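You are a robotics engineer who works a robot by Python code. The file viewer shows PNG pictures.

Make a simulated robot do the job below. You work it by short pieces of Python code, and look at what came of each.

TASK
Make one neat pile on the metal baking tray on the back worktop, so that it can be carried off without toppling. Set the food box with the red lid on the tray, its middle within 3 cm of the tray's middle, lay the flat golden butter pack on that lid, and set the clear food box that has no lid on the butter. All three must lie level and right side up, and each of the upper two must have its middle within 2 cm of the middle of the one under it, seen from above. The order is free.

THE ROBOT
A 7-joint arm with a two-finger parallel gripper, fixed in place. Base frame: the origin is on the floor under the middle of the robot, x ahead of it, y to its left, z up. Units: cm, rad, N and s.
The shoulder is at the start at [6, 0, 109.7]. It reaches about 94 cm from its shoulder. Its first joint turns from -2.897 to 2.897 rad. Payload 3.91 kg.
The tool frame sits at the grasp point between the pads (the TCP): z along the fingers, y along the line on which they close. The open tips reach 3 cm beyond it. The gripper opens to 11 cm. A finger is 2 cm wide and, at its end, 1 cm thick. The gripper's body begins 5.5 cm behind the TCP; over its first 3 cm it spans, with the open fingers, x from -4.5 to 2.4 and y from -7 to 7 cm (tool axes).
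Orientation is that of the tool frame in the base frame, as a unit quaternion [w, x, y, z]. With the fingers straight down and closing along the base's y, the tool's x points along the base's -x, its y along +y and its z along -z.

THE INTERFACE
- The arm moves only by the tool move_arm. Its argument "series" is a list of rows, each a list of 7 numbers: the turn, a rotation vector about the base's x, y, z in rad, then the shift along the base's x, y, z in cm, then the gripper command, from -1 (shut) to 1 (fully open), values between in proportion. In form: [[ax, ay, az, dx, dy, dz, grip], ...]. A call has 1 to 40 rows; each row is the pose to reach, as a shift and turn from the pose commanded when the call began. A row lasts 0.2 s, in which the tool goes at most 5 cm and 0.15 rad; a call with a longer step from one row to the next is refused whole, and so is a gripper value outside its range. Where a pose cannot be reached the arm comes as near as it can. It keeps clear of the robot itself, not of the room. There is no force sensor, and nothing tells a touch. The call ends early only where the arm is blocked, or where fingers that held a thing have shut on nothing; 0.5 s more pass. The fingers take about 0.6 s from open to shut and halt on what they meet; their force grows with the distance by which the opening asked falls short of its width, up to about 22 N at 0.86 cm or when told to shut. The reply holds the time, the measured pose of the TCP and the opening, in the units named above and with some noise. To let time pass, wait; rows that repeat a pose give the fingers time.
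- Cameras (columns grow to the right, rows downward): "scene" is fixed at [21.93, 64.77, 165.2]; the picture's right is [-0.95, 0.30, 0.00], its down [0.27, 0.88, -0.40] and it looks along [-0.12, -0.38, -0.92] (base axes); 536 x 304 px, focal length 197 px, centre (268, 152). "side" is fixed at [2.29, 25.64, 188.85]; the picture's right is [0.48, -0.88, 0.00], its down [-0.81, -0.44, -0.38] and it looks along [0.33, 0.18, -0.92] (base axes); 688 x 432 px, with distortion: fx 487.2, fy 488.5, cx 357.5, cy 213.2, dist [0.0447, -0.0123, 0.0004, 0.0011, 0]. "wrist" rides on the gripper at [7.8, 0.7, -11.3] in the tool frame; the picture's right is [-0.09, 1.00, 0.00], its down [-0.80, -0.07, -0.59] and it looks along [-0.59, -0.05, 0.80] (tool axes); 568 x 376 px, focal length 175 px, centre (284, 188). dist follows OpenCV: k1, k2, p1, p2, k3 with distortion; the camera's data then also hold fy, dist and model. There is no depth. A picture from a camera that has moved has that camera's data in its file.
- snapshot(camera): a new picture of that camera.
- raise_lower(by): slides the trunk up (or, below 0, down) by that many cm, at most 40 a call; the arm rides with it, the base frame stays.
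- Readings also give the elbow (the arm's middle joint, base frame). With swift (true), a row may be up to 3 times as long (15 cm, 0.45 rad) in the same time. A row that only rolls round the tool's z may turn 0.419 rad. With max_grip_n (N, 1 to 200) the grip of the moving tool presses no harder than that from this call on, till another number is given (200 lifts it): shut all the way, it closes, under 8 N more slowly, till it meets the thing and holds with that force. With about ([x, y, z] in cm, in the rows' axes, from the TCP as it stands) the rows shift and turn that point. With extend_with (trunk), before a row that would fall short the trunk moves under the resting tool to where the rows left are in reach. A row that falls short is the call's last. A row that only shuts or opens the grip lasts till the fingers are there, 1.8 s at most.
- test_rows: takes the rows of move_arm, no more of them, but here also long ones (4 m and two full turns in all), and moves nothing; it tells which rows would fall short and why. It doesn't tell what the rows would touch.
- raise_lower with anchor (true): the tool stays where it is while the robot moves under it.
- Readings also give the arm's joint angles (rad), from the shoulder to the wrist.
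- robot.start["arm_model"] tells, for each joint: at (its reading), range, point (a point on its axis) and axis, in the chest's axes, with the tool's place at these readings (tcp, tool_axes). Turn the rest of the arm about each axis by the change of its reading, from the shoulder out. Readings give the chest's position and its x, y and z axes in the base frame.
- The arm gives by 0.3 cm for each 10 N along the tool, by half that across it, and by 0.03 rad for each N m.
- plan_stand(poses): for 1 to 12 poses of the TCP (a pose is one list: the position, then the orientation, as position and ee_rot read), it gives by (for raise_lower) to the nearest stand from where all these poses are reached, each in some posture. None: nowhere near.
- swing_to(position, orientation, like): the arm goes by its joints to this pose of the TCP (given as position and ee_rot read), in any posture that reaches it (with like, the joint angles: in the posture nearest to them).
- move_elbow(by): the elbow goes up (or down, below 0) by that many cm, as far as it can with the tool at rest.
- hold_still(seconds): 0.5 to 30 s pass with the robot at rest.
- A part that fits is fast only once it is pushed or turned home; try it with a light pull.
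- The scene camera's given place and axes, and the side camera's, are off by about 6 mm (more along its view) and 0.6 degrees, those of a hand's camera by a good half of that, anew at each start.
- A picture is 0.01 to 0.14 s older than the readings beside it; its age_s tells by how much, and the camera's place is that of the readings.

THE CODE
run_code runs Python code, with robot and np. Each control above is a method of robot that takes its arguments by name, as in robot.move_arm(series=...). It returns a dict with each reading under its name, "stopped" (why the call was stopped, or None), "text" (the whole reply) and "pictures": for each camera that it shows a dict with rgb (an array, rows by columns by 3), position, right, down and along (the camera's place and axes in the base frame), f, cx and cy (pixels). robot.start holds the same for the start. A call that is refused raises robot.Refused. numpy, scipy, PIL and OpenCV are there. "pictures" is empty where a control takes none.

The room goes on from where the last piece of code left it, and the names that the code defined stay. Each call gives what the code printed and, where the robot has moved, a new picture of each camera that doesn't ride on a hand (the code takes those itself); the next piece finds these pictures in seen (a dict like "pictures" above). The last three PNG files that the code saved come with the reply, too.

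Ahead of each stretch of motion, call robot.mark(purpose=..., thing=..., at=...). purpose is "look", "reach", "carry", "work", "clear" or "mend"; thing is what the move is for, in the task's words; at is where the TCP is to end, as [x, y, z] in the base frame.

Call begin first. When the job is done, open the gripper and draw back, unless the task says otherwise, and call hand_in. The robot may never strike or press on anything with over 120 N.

Request:
begin()

```text
The code runs in /workdir/runs/start0.
clock: 0.0
position: [36.99, 6.8, 119.81]
ee_rot: [0.0, 0.0, 1.0, 0.001]
finger_gap: 11.02
joint angles: [-0.288, -0.169, -0.065, 2.065, -0.012, 1.246, 0.227]
elbow: [3.59, -0.9, 147.77]
trunk travel left (down, up): [-54.2, 6.8]
chest position: [0.04, 0.06, 109.62]
chest axes: [[1.0, 0.0, 0.0], [0.0, 1.0, -0.0001], [0.0, 0.0001, 1.0]]
at 0 s; pictures: scene, side
```

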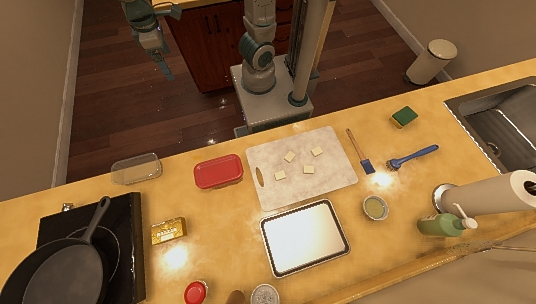

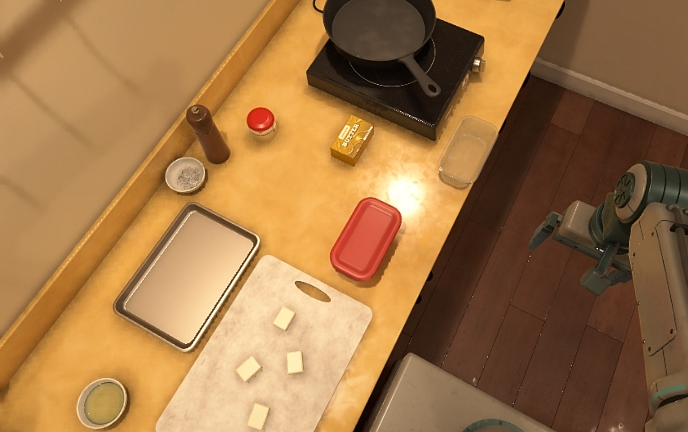

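```python
import numpy as np, cv2
from PIL import Image
s=robot.start
print(s.keys())
for k,v in s.items():
    if k!='pictures': print(k, v)
for k,p in s['pictures'].items():
    print(k,{a:(b if a!='rgb' else b.shape) for a,b in p.items()})
def save(p,name,scale=2,crop=None):
    im=p['rgb'] if isinstance(p,dict) else p
    im=np.asarray(im).astype(np.uint8)
    if crop: im=im[crop[1]:crop[3],crop[0]:crop[2]]
    im=cv2.resize(im,None,fx=scale,fy=scale,interpolation=cv2.INTER_CUBIC)
    Image.fromarray(im).save(name)
w0=robot.snapshot(camera='wrist')
print(w0.keys())
w0=w0['pictures']['wrist']
print({a:(b if a!='rgb' else b.shape) for a,b in w0.items()})
save(s['pictures']['scene'],'scene.png',3)
save(s['pictures']['side'],'side.png',2.5)
save(w0,'wrist.png',2)
```

```text
dict_keys(['stopped', 'text', 'clock', 'position', 'ee_rot', 'finger_gap', 'joint angles', 'elbow', 'trunk travel left (down, up)', 'chest position', 'chest axes', 'pictures', 'arm_model'])
stopped None
text clock: 0.0
position: [36.99, 6.8, 119.81]
ee_rot: [0.0, 0.0, 1.0, 0.001]
finger_gap: 11.02
joint angles: [-0.288, -0.169, -0.065, 2.065, -0.012, 1.246, 0.227]
elbow: [3.59, -0.9, 147.77]
trunk travel left (down, up): [-54.2, 6.8]
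chest position: [0.04, 0.06, 109.62]
chest axes: [[1.0, 0.0, 0.0], [0.0, 1.0, -0.0001], [0.0, 0.0001, 1.0]]
clock 0.0
position [36.99, 6.8, 119.81]
ee_rot [0.0, 0.0, 1.0, 0.001]
finger_gap 11.02
joint angles [-0.288, -0.169, -0.065, 2.065, -0.012, 1.246, 0.227]
elbow [3.59, -0.9, 147.77]
trunk travel left (down, up) [-54.2, 6.8]
chest position [0.04, 0.06, 109.62]
chest axes [[1.0, 0.0, 0.0], [0.0, 1.0, -0.0001], [0.0, 0.0001, 1.0]]
arm_model {'at': [-0.2878, -0.1693, -0.06528, 2.06403, -0.01152, 1.24651, 0.22707], 'range': [[-2.86234, 2.86234], [-1.46608, 2.05949], [-2.56563, 2.56563], [0.03491, 2.56563], [-2.86234, 2.86234], [-2.00713, 2.00713], [-3.00197, 3.00197]], 'point': [[6.0, -0.01, -15.99], [6.0, -0.01, 0.01], [4.16, -0.56, 11.24], [3.5, -1.01, 38.1], [15.02, 1.61, 38.11], [37.01, 6.69, 30.53], [37.01, 6.69, 23.53]], 'axis': [[0.0, 0.0001, -1.0], [-0.2838, 0.9589, 0.0001], [-0.1615, -0.0479, 0.9857], [-0.2215, 0.9751, 0.0111], [0.9236, 0.2134, -0.3186], [-0.2251, 0.9743, 0.0001], [0.0, 0.0001, -1.0]], 'slides': [False, False, False, False, False, False, False], 'tcp': [37.01, 6.69, 10.03], 'tool_axes': [[-1.0, 0.0, 0.0], [0.0, 1.0, 0.0001], [0.0, 0.0001, -1.0]]}
scene {'position': array([ 21.93,  64.77, 165.2 ]), 'right': array([-0.9547,  0.2975,  0.    ]), 'down': array([ 0.2733,  0.8771, -0.395 ]), 'along': array([-0.1175, -0.3771, -0.9187]), 'f': 197.1, 'cx': 268.0, 'cy': 152.0, 'age_s': 0.033, 'rgb': (304, 536, 3)}
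wrist {'position': array([ 29.07,   7.27, 131.04]), 'right': array([ 8.94e-02,  9.96e-01, -3.00e-04]), 'down': array([ 0.7994, -0.0716,  0.5965]), 'along': array([ 0.5941, -0.0537, -0.8026]), 'f': 175.2, 'cx': 284.0, 'cy': 188.0, 'age_s': 0.033, 'rgb': (376, 568, 3)}
side {'position': array([  2.29,  25.64, 188.85]), 'right': array([ 0.4783, -0.8782,  0.    ]), 'down': array([-0.812 , -0.4423, -0.3808]), 'along': array([ 0.3344,  0.1821, -0.9247]), 'f': 487.2, 'cx': 357.5, 'cy': 213.2, 'fy': 488.5, 'dist': array([ 0.0447, -0.0123,  0.0004,  0.0011,  0.    ]), 'model': 'radial', 'age_s': 0.036, 'rgb': (432, 688, 3)}
dict_keys(['stopped', 'text', 'taken', 'pictures'])
{'position': array([ 29.07,   7.27, 131.04]), 'right': array([ 8.94e-02,  9.96e-01, -3.00e-04]), 'down': array([ 0.7994, -0.0716,  0.5965]), 'along': array([ 0.5941, -0.0537, -0.8026]), 'f': 175.2, 'cx': 284.0, 'cy': 188.0, 'age_s': 0.033, 'rgb': (376, 568, 3)}
at 0 s; pictures: scene.png, side.png, wrist.png
```

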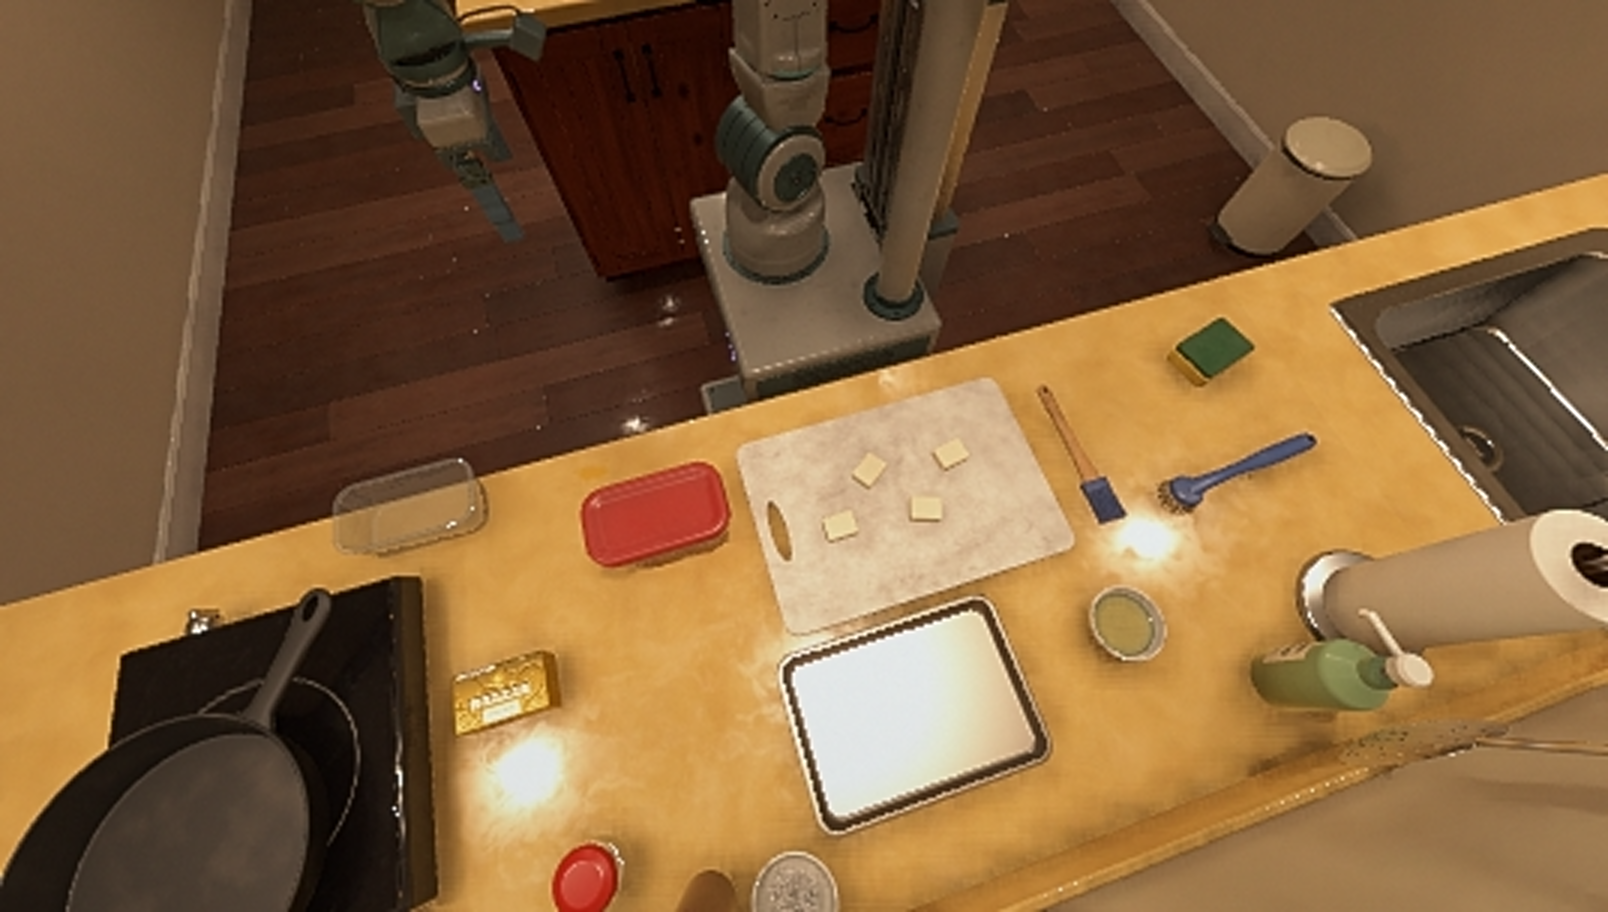

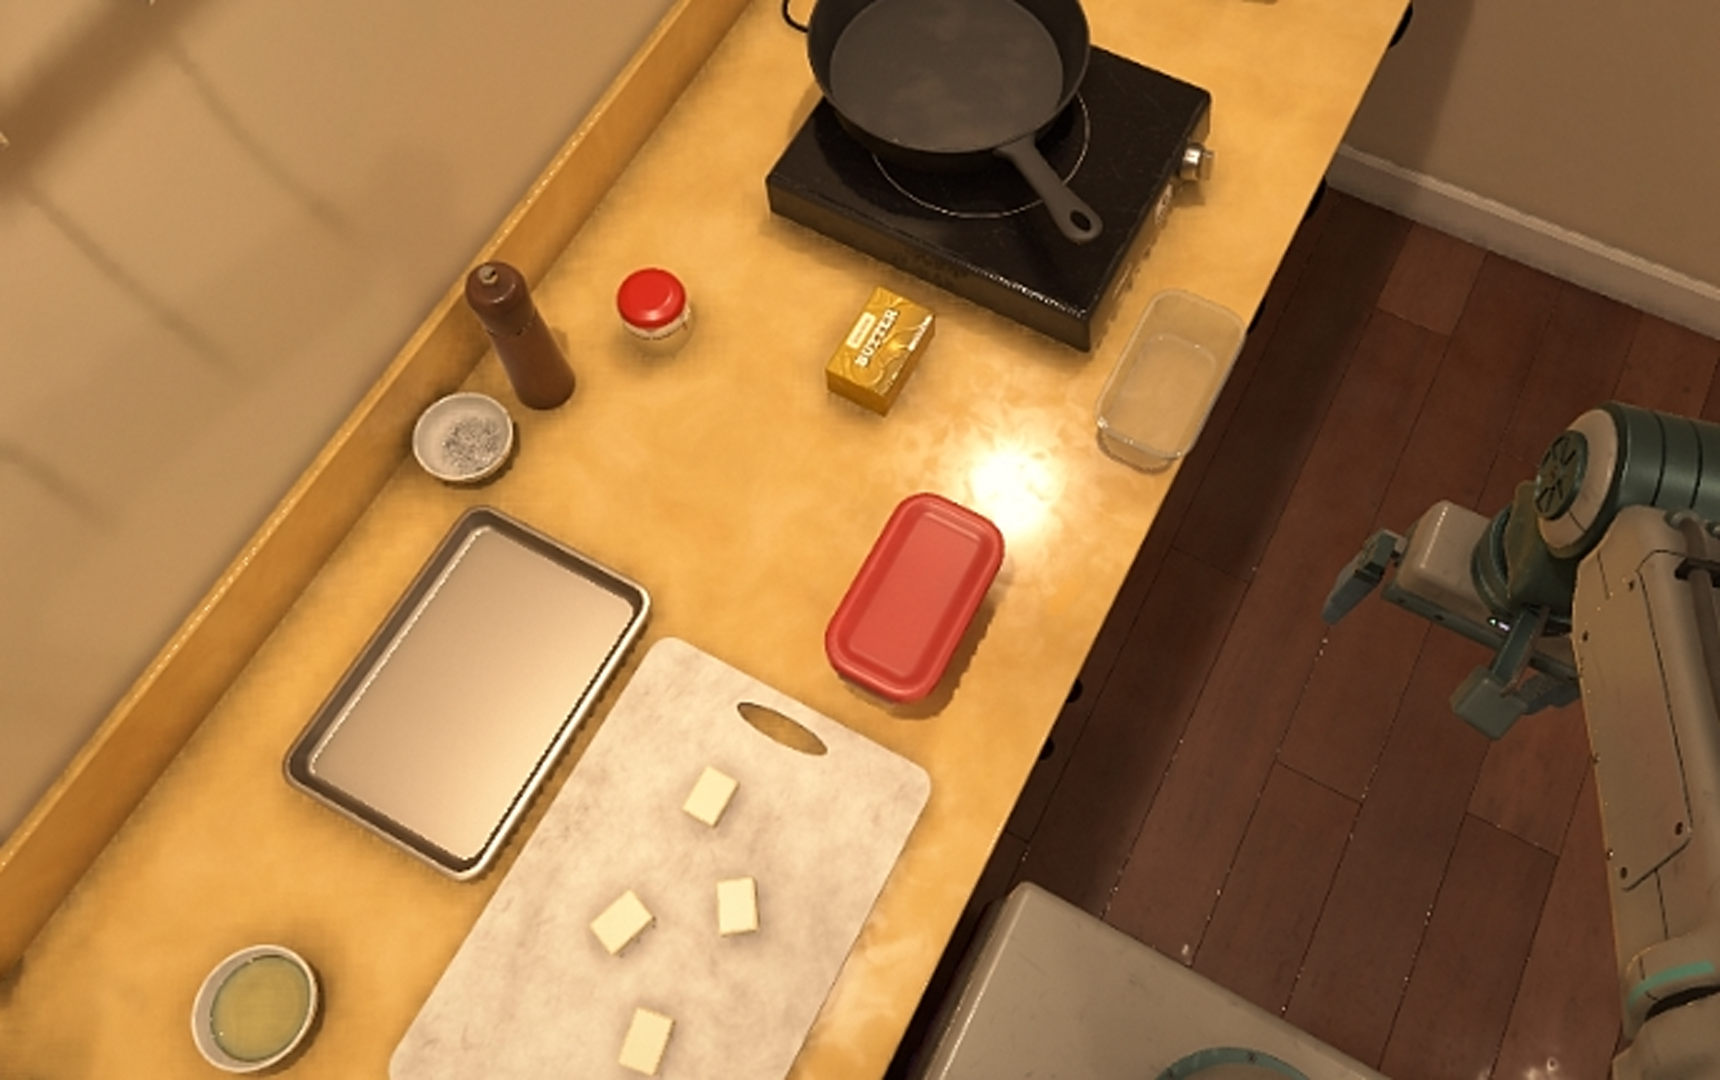

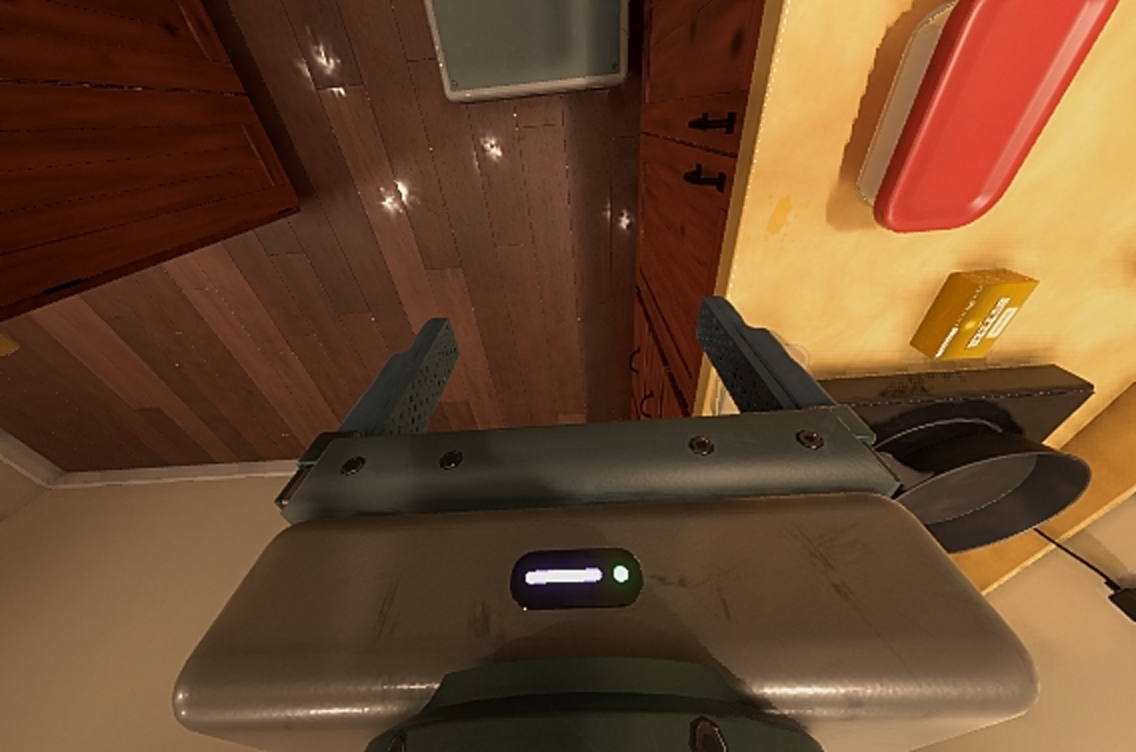

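```python
def snap(cam,n=1):
    ps=[robot.snapshot(camera=cam)['pictures'][cam] for _ in range(n)]
    p=dict(ps[0]); p['rgb']=np.mean([q['rgb'].astype(float) for q in ps],0)
    return p
def Kd(p):
    K=np.array([[p['f'],0,p['cx']],[0,p.get('fy',p['f']),p['cy']],[0,0,1.]])
    d=np.array(p.get('dist',np.zeros(5)),float)
    return K,d
def Rm(p): return np.array([p['right'],p['down'],p['along']],float)
def ray(p,uv):
    K,d=Kd(p)
    xy=cv2.undistortPoints(np.array([[uv]],float),K,d)[0,0]
    v=Rm(p).T@np.array([xy[0],xy[1],1.]); return np.array(p['position'],float),v/np.linalg.norm(v)
def onz(p,uv,z):
    o,v=ray(p,uv); return o+v*(z-o[2])/v[2]
def proj(p,X):
    X=np.atleast_2d(np.array(X,float)); K,d=Kd(p)
    c=(X-np.array(p['position']))@Rm(p).T
    return cv2.projectPoints(c,np.zeros(3),np.zeros(3),K,d)[0][:,0]
def tri(*obs):
    A=np.zeros((3,3));b=np.zeros(3);rs=[]
    for p,uv in obs:
        o,v=ray(p,uv);M=np.eye(3)-np.outer(v,v);A+=M;b+=M@o;rs.append((o,M))
    X=np.linalg.solve(A,b)
    return X,[round(float(np.linalg.norm(M@(X-o))),2) for o,M in rs]
def zoom(p,crop,scale,name=None,step=10,polys=None):
    im=np.clip(p['rgb'],0,255).astype(np.uint8)[crop[1]:crop[3],crop[0]:crop[2]]
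    im=cv2.resize(im,None,fx=scale,fy=scale,interpolation=cv2.INTER_CUBIC).copy()
    if step:
      for u in range((crop[0]//step+1)*step,crop[2],step):
        x=int((u-crop[0]+.5)*scale); cv2.line(im,(x,0),(x,8),(0,255,255),1); cv2.putText(im,str(u),(x-12,20),0,.4,(0,255,255),1)
      for v in range((crop[1]//step+1)*step,crop[3],step):
        y=int((v-crop[1]+.5)*scale); cv2.line(im,(0,y),(8,y),(0,255,255),1); cv2.putText(im,str(v),(10,y+4),0,.4,(0,255,255),1)
    for P,col in (polys or []):
        uv=(proj(p,P)-np.array(crop[:2])+.5)*scale-.5
        cv2.polylines(im,[np.round(uv*16).astype(np.int32)],True,col,1,cv2.LINE_AA,4)
    if name: Image.fromarray(im).save(name)
    return im
sc=snap('scene',8); sd=snap('side',8); w0=snap('wrist',8)
zoom(sd,(315,100,515,295),6,'a.png')
zoom(sc,(100,140,260,255),8,'b.png')
zoom(w0,(350,0,568,230),5,'c.png');
```

```text
at 0 s; pictures: a.png, b.png, c.png
```

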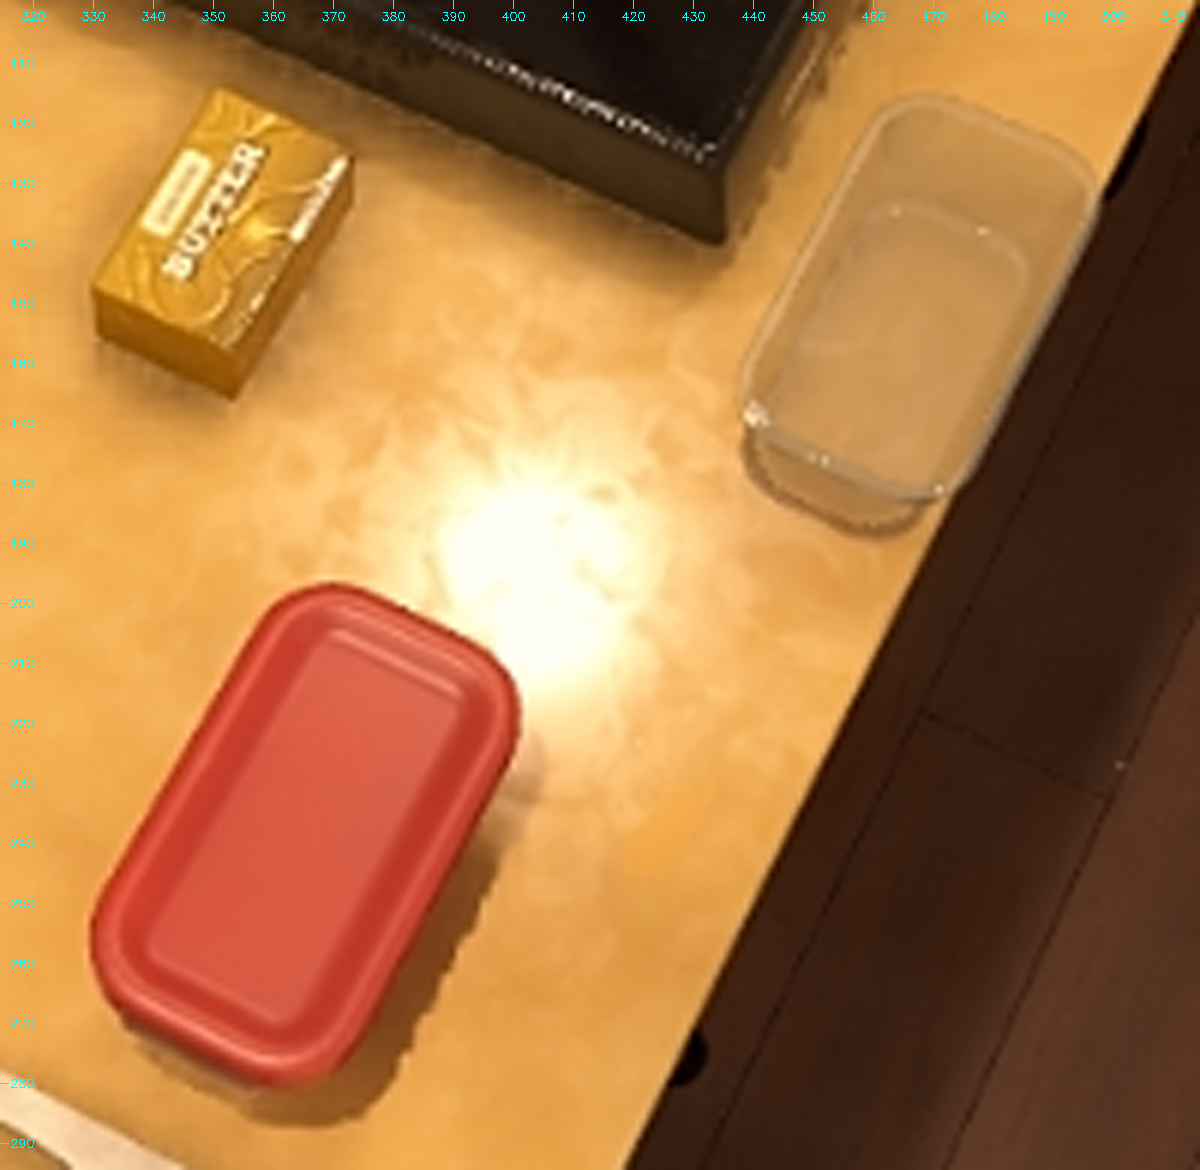

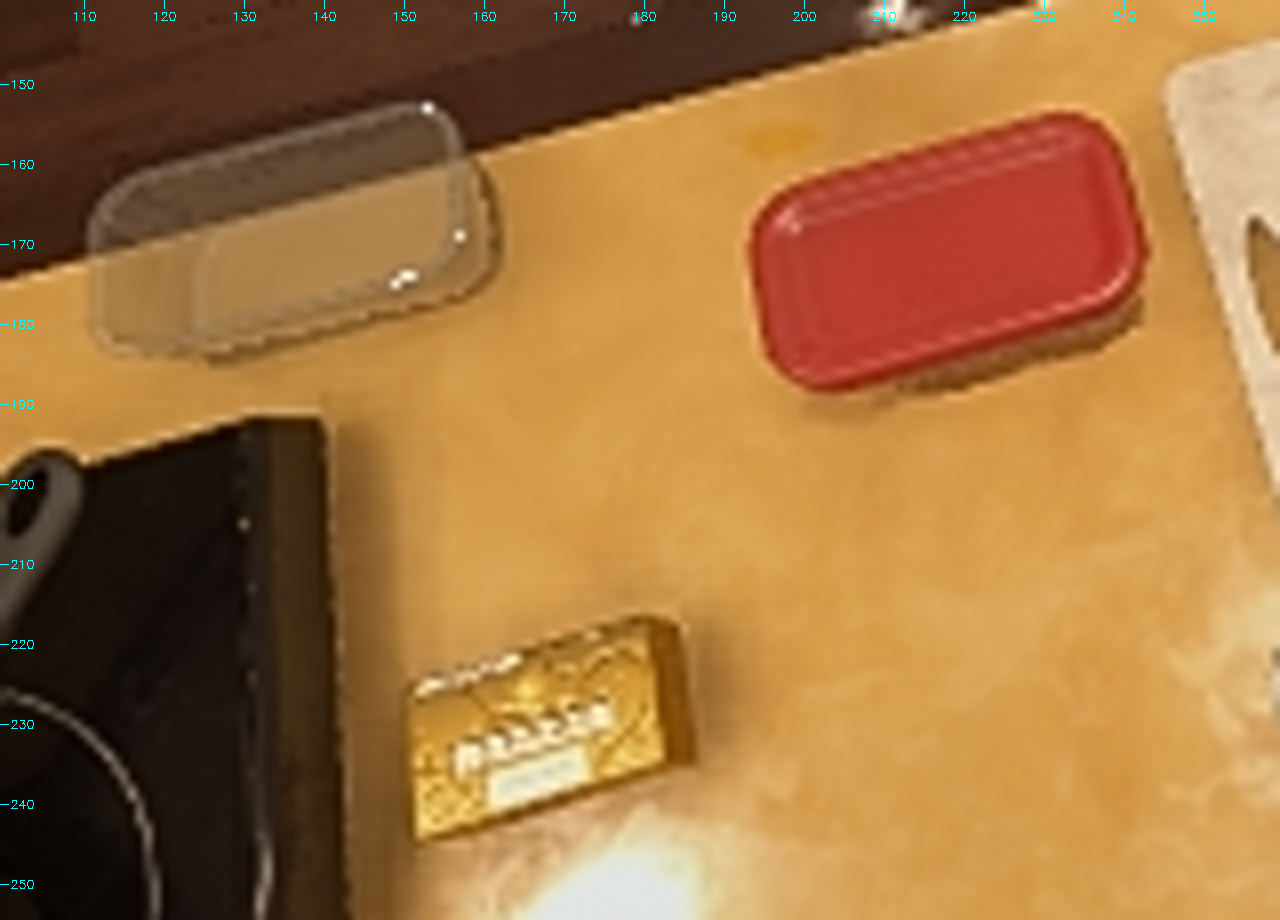

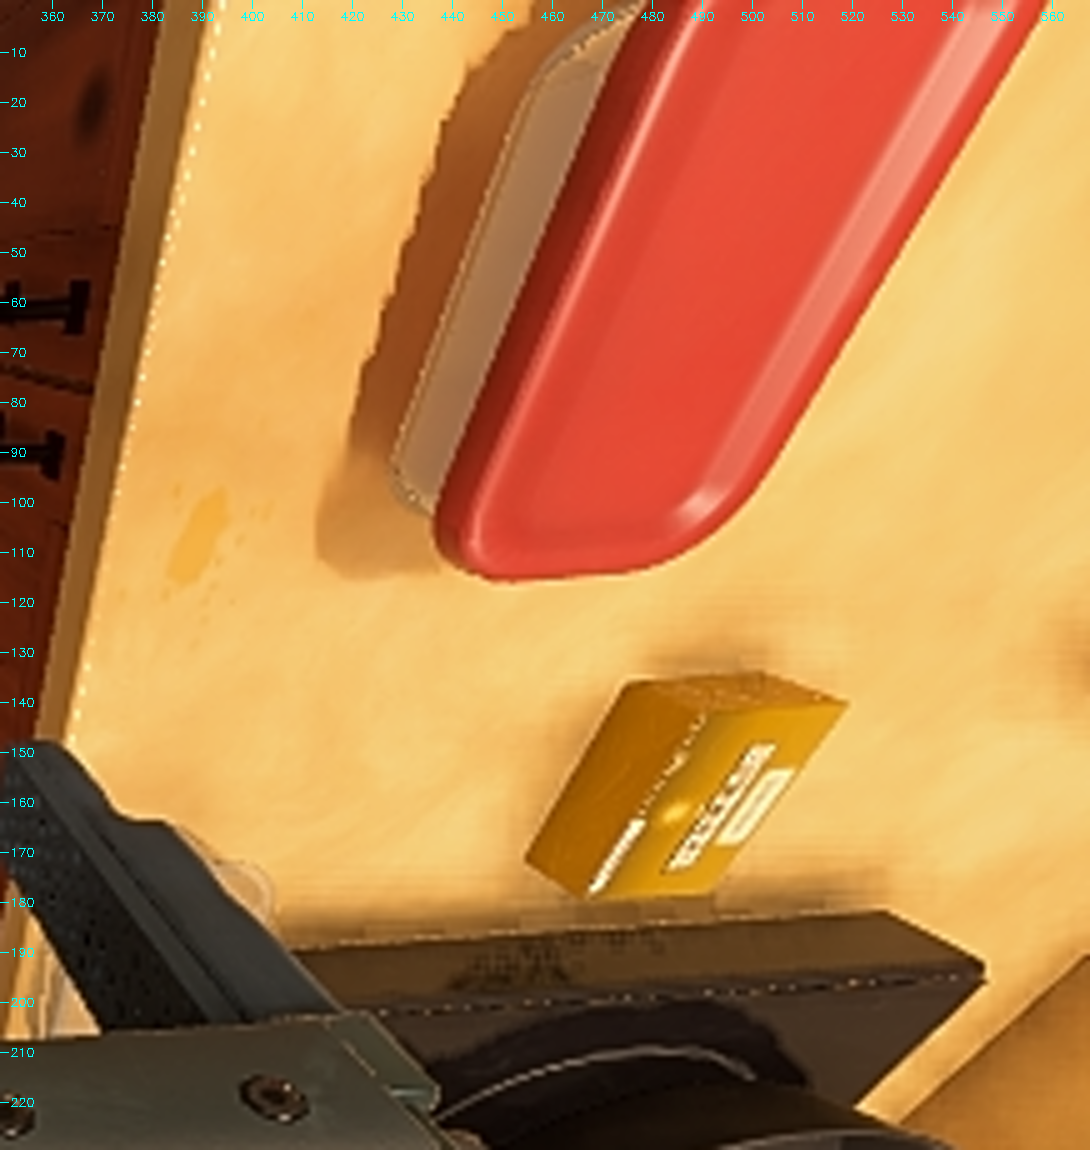

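```python
def uz(pt,off,sca): return ((pt[0]+.5)/sca-.5+off[0],(pt[1]+.5)/sca-.5+off[1])
SD=lambda *p:(sd,uz(p,(315,100),6)); SC=lambda *p:(sc,uz(p,(100,140),8)); W=lambda *p:(w0,uz(p,(350,0),5))
C={'A':[SD(219,86),SC(415,843),W(712,893)],'B':[SD(354,153),SC(408,685),W(585,900)],'C':[SD(232,352),SC(648,615),W(707,712)],'D':[SD(92,290),SC(667,768),W(850,703)],
'Cb':[SD(235,401),SC(682,622),W(626,682)],'Db':[SD(97,336),SC(696,763),W(763,672)],'stain':[SD(662,835),SC(781,139),W(198,537)]}
np.set_printoptions(precision=2,suppress=True,linewidth=150)
for k,o in C.items(): print(k,*tri(*o),tri(*o[:2])[0],tri(o[1],o[2])[0])
zoom(sd,(70,150,380,432),4,'a.png')
zoom(sc,(175,120,400,304),6,'b.png');
```

```text
A [57.52 56.44 95.12] [0.89, 0.95, 0.32] [56.49 56.33 97.21] [57.81 56.05 95.22]
B [57.3  50.39 95.24] [1.0, 0.99, 0.39] [56.06 50.45 97.7 ] [57.6  49.91 95.33]
C [47.62 50.45 95.16] [0.83, 0.84, 0.33] [46.91 50.5  97.08] [47.84 50.01 95.26]
D [47.76 56.52 94.82] [0.82, 0.81, 0.17] [47.24 56.45 96.12] [48.04 56.18 94.97]
Cb [47.68 50.38 91.32] [0.84, 0.83, 0.33] [46.97 50.44 93.31] [47.9  49.93 91.43]
Db [47.76 56.36 91.31] [0.9, 0.94, 0.29] [47.09 56.28 93.18] [48.03 55.93 91.46]
stain [39.56 28.79 91.71] [0.84, 0.86, 0.5] [39.21 29.3  93.38] [39.74 28.33 91.82]
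at 0 s; pictures: a.png, b.png
```

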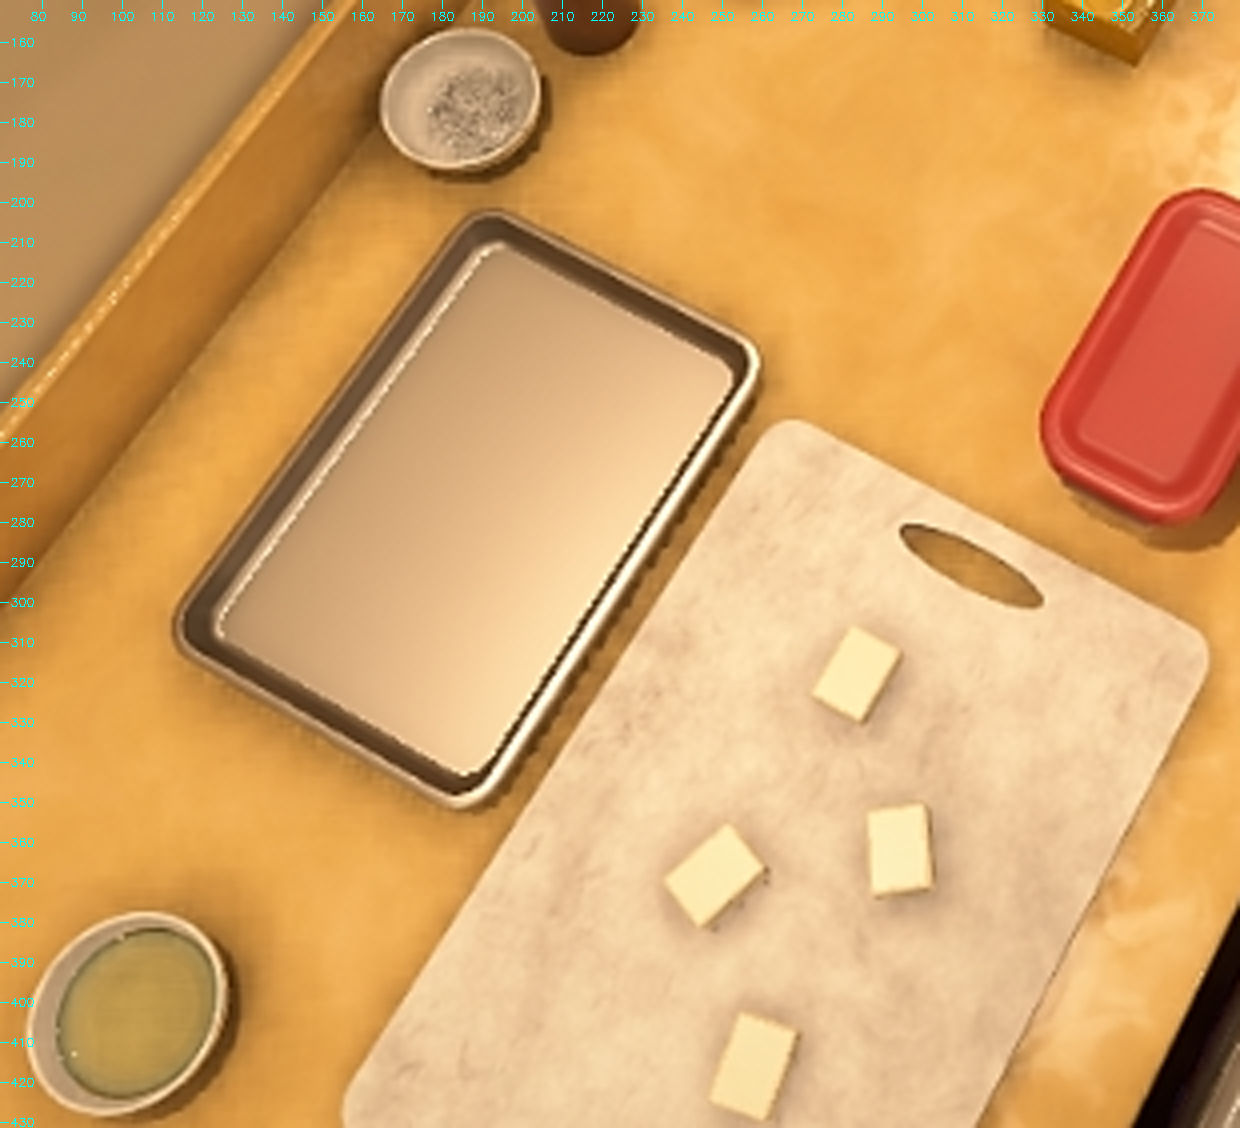

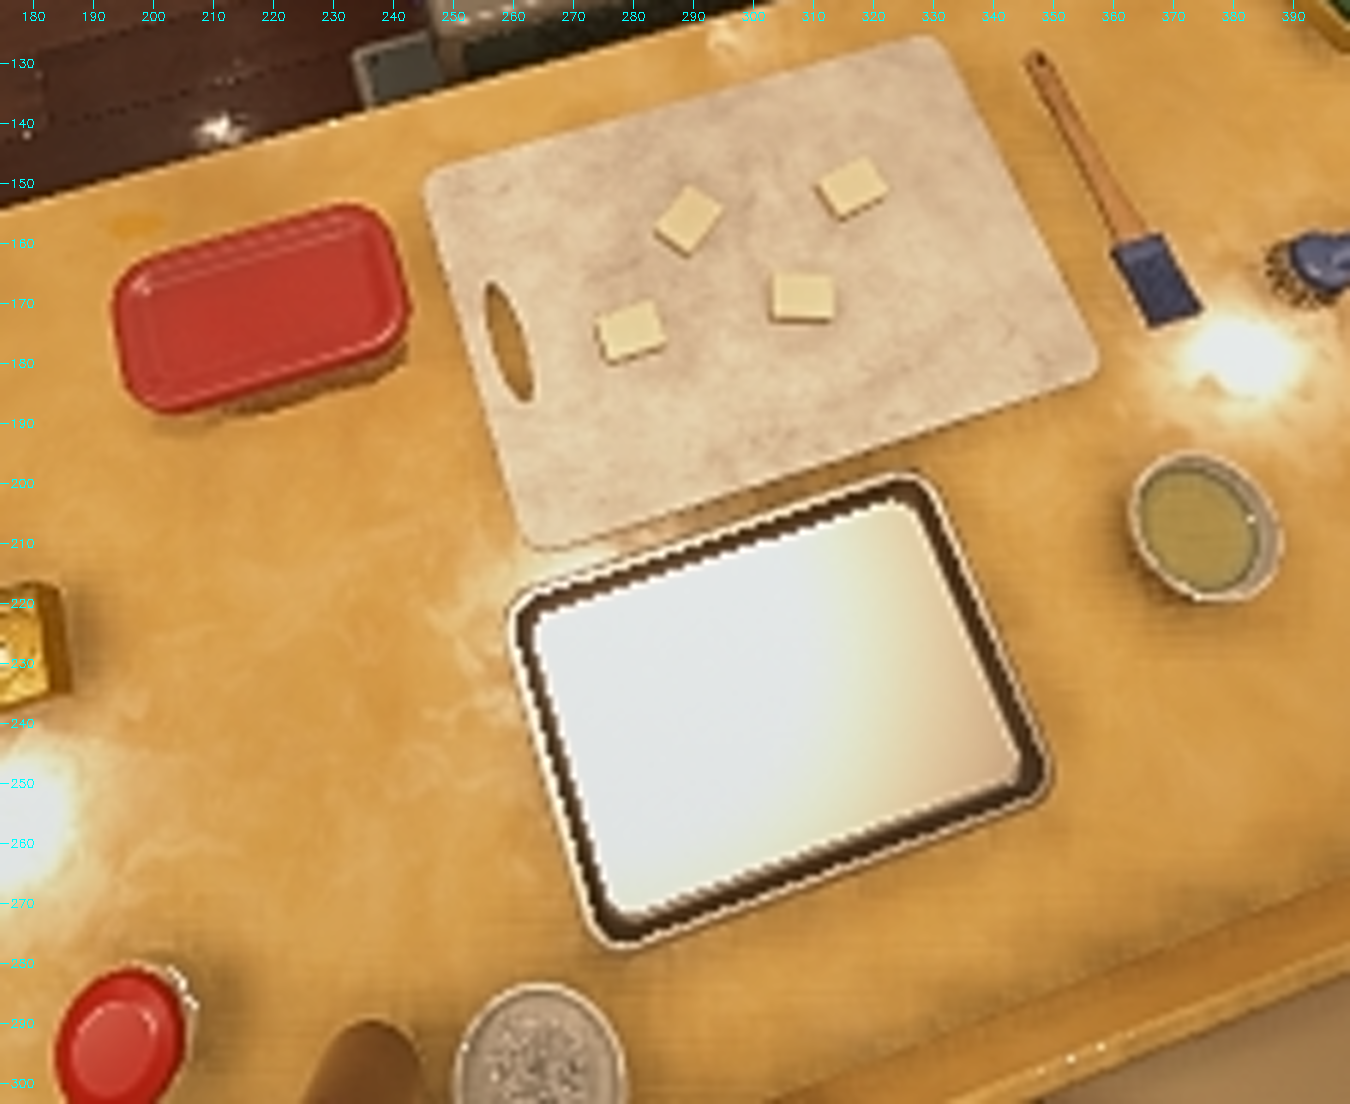

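```python
from scipy.spatial.transform import Rotation as Ro
def Rq(q): return Ro.from_quat([q[1],q[2],q[3],q[0]]).as_matrix()
def tips(r):
    R=Rq(r['ee_rot']);p=np.array(r['position']);g=r['finger_gap']/2
    return [(np.array([[1,sg*g,3],[1,sg*(g+1),3],[-1,sg*(g+1),3],[-1,sg*g,3]])@R.T+p,(0,255,0)) for sg in (1,-1)]
a=zoom(sd,(510,190,630,305),8,'a.png',polys=tips(s))
b=zoom(sc,(115,0,205,95),10,'b.png',polys=tips(s))
c=zoom(w0,(160,120,440,250),4,'c.png',polys=tips(s))
```

```text
at 0 s; pictures: a.png, b.png, c.png
```

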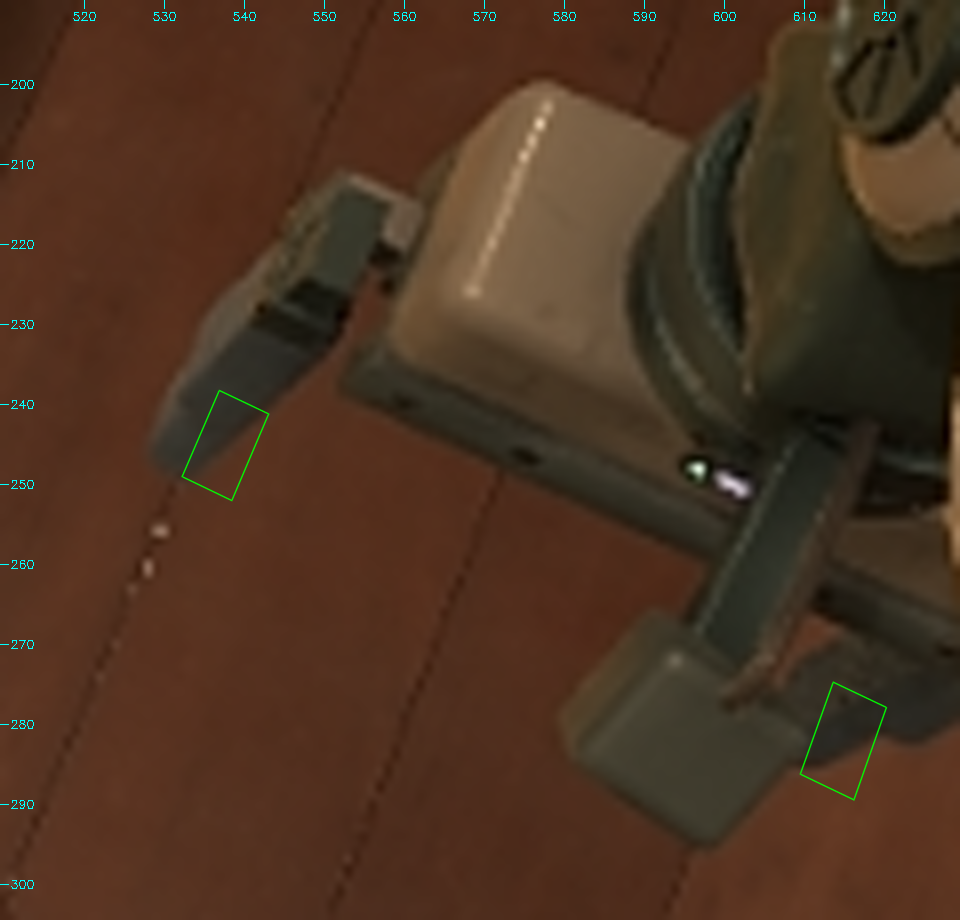

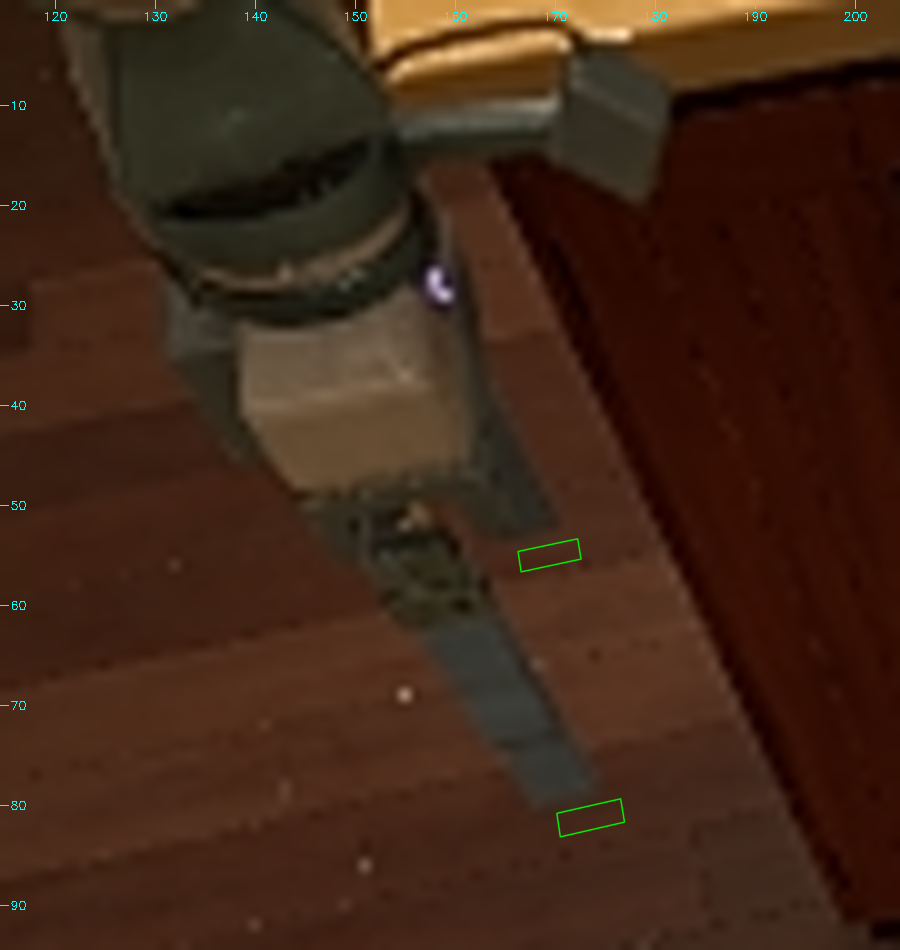

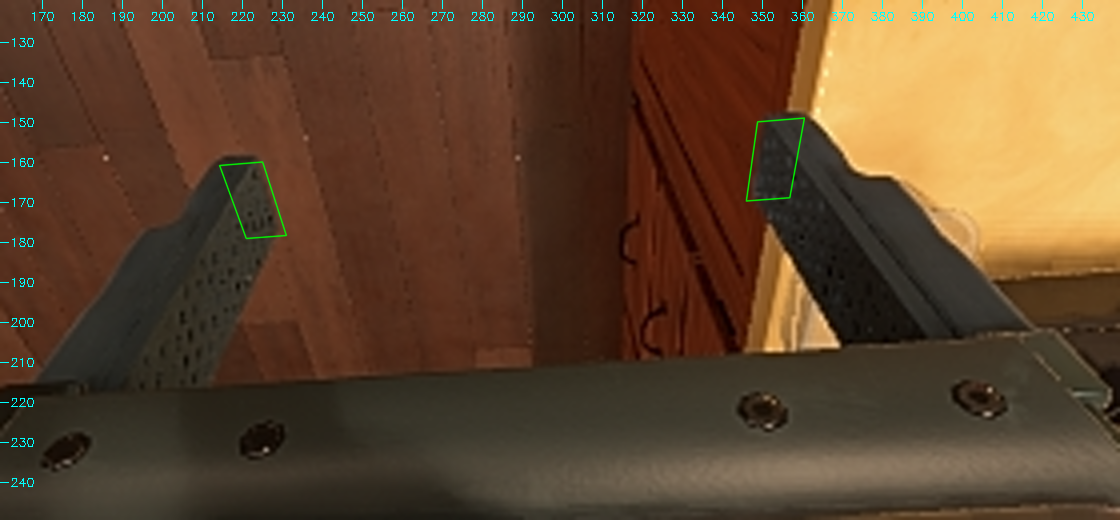

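```python
from scipy.optimize import least_squares
def corr(p,x,tool=False):
    # x: rotvec(3) and shift(3), in camera axes
    q=dict(p);R=Rm(p);u,_,vt=np.linalg.svd(R);R=u@vt
    R2=Ro.from_rotvec(x[:3]).as_matrix()@R
    q['right'],q['down'],q['along']=R2; q['position']=np.array(p['position'])+R.T@x[3:6]
    return q
sd['name']='side';sc['name']='scene';w0['name']='wrist'
SD2=lambda *p:(sd,uz(p,(70,150),4)); SC2=lambda *p:(sc,uz(p,(175,120),6))
C.update({'p1':[SD2(856,673),SC2(631,332)],'p2':[SD2(898,850),SC2(689,219)],'p3':[SD2(714,874),SC2(803,297)],'p4':[SD2(753,1065),SC2(852,187)],
'h1':[SD2(900,531),SC2(528,402)],'h2':[SD2(1043,601),SC2(492,282)],'ram':[SD2(128,1013),SC2(1205,528)],'cap':[(sd,uz((651,297),(0,0),2.5)),SC2(117,1043)],
'hob':[SD(724,245),SC(325,418)],'Bb':[SD(354,200),W(525,859)]})
Kn=[(sd,uz((168,468),(510,190),8),[35.99,12.8,116.81]),(sc,uz((566,799),(115,0),10),[36.99,13.3,116.81]),(sc,uz((527,534),(115,0),10),[36.99,1.3,116.81]),
(w0,uz((240,157),(160,120),4),[35.99,0.8,116.81]),(w0,uz((781,113),(160,120),4),[35.99,12.8,116.81])]
names=['side','scene','wrist']
level=[['A','B','C','D'],['Cb','Db','stain','Bb'],['p1','p2','p3','p4'],['h1','h2']]
def BA(verbose=True):
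    keys=list(C)
    x0=np.concatenate([np.zeros(18)]+[tri(*C[k])[0] for k in keys])
    def res(x):
        cx={n:x[6*i:6*i+6] for i,n in enumerate(names)}
        P={k:x[18+3*i:21+3*i] for i,k in enumerate(keys)}
        cache={}
        def cc(p):
            if id(p) not in cache: cache[id(p)]=corr(p,cx[p['name']])
            return cache[id(p)]
        r=[]
        for k in keys:
            for p,uv in C[k]: r+=list((proj(cc(p),P[k])[0]-uv)/(0.8 if p['name']=='wrist' else 0.5))
        for p,uv,X in Kn: r+=list((proj(cc(p),X)[0]-uv)/(2 if p['name']=='wrist' else 1.))
        for n in names:
            f=.55 if n=='wrist' else 1
            r+=list(cx[n][:3]/(0.008*f))+list(cx[n][3:]/(np.array([.45,.45,.8])*f))
        for L in level:
            z=np.array([P[k][2] for k in L]); r+=list((z-z.mean())/0.05)
        return np.array(r)
    o=least_squares(res,x0,loss='soft_l1')
    x=o.x; cov=np.linalg.inv(o.jac.T@o.jac); sg=np.sqrt(np.diag(cov))
    cx={n:x[6*i:6*i+6] for i,n in enumerate(names)}
    P={k:x[18+3*i:21+3*i] for i,k in enumerate(keys)}
    if verbose:
        print('cost',o.cost,len(o.fun),np.abs(o.fun).max())
        for n in names: print(n,np.degrees(cx[n][:3]),cx[n][3:])
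        for i,k in enumerate(keys): print(k,P[k],sg[18+3*i:21+3*i])
    return cx,P
CX,P=BA()
def cal(p,n=None): return corr(p,CX[n or p['name']])
sdc,scc,w0c=cal(sd),cal(sc),cal(w0)
def ortho(p,z,xr,yr,ppc=20):
    xs=np.arange(xr[0],xr[1],1/ppc);ys=np.arange(yr[1],yr[0],-1/ppc)
    X,Y=np.meshgrid(xs,ys);uv=proj(p,np.c_[X.ravel(),Y.ravel(),np.full(X.size,z)]).astype(np.float32)
    im=cv2.remap(np.clip(p['rgb'],0,255).astype(np.uint8),uv[:,0].reshape(X.shape),uv[:,1].reshape(X.shape),cv2.INTER_CUBIC)
    for x in range(int(np.ceil(xr[0]/5)*5),int(xr[1]),5):
        u=int((x-xr[0])*ppc);cv2.line(im,(u,0),(u,10),(0,255,255),1);cv2.putText(im,str(x),(u-8,22),0,.4,(0,255,255),1)
    for y in range(int(np.ceil(yr[0]/5)*5),int(yr[1]),5):
        v=int((yr[1]-y)*ppc);cv2.line(im,(0,v),(10,v),(0,255,255),1);cv2.putText(im,str(y),(12,v+4),0,.4,(0,255,255),1)
    return im
Image.fromarray(ortho(sdc,92,(-15,85),(15,100),12)).save('a.png')
Image.fromarray(ortho(scc,92,(-15,85),(15,100),12)).save('b.png')
```

```text
cost 7.53559672301758 124 1.611906067714017
side [-0.03 -0.26 -0.62] [ 0.29  0.06 -0.37]
scene [ 0.16 -0.24  0.23] [0.22 0.23 0.72]
wrist [0.02 0.01 0.04] [0.   0.1  0.07]
A [57.63 56.33 94.73] [0.38 0.45 0.43]
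B [57.42 50.32 94.73] [0.37 0.39 0.43]
C [47.71 50.42 94.73] [0.29 0.39 0.43]
D [47.72 56.3  94.71] [0.32 0.45 0.43]
Cb [47.75 50.33 90.94] [0.3  0.39 0.46]
Db [47.81 56.32 90.94] [0.32 0.45 0.46]
stain [39.6  28.76 90.94] [0.21 0.22 0.46]
p1 [10.95 46.15 93.66] [0.29 0.37 0.52]
p2 [ 4.88 40.13 93.66] [0.32 0.34 0.52]
p3 [-0.04 47.18 93.66] [0.36 0.4  0.52]
p4 [-6.04 41.16 93.66] [0.4  0.38 0.52]
h1 [18.21 48.17 92.35] [0.26 0.39 0.54]
h2 [18.43 40.02 92.36] [0.25 0.32 0.54]
ram [-17.12  67.2   93.85] [0.55 0.61 0.74]
cap [46.05 73.07 96.43] [0.4  0.61 0.63]
hob [61.84 36.71 92.01] [0.47 0.3  0.66]
Bb [57.65 50.4  90.94] [0.38 0.41 0.46]
at 0 s; pictures: a.png, b.png
```

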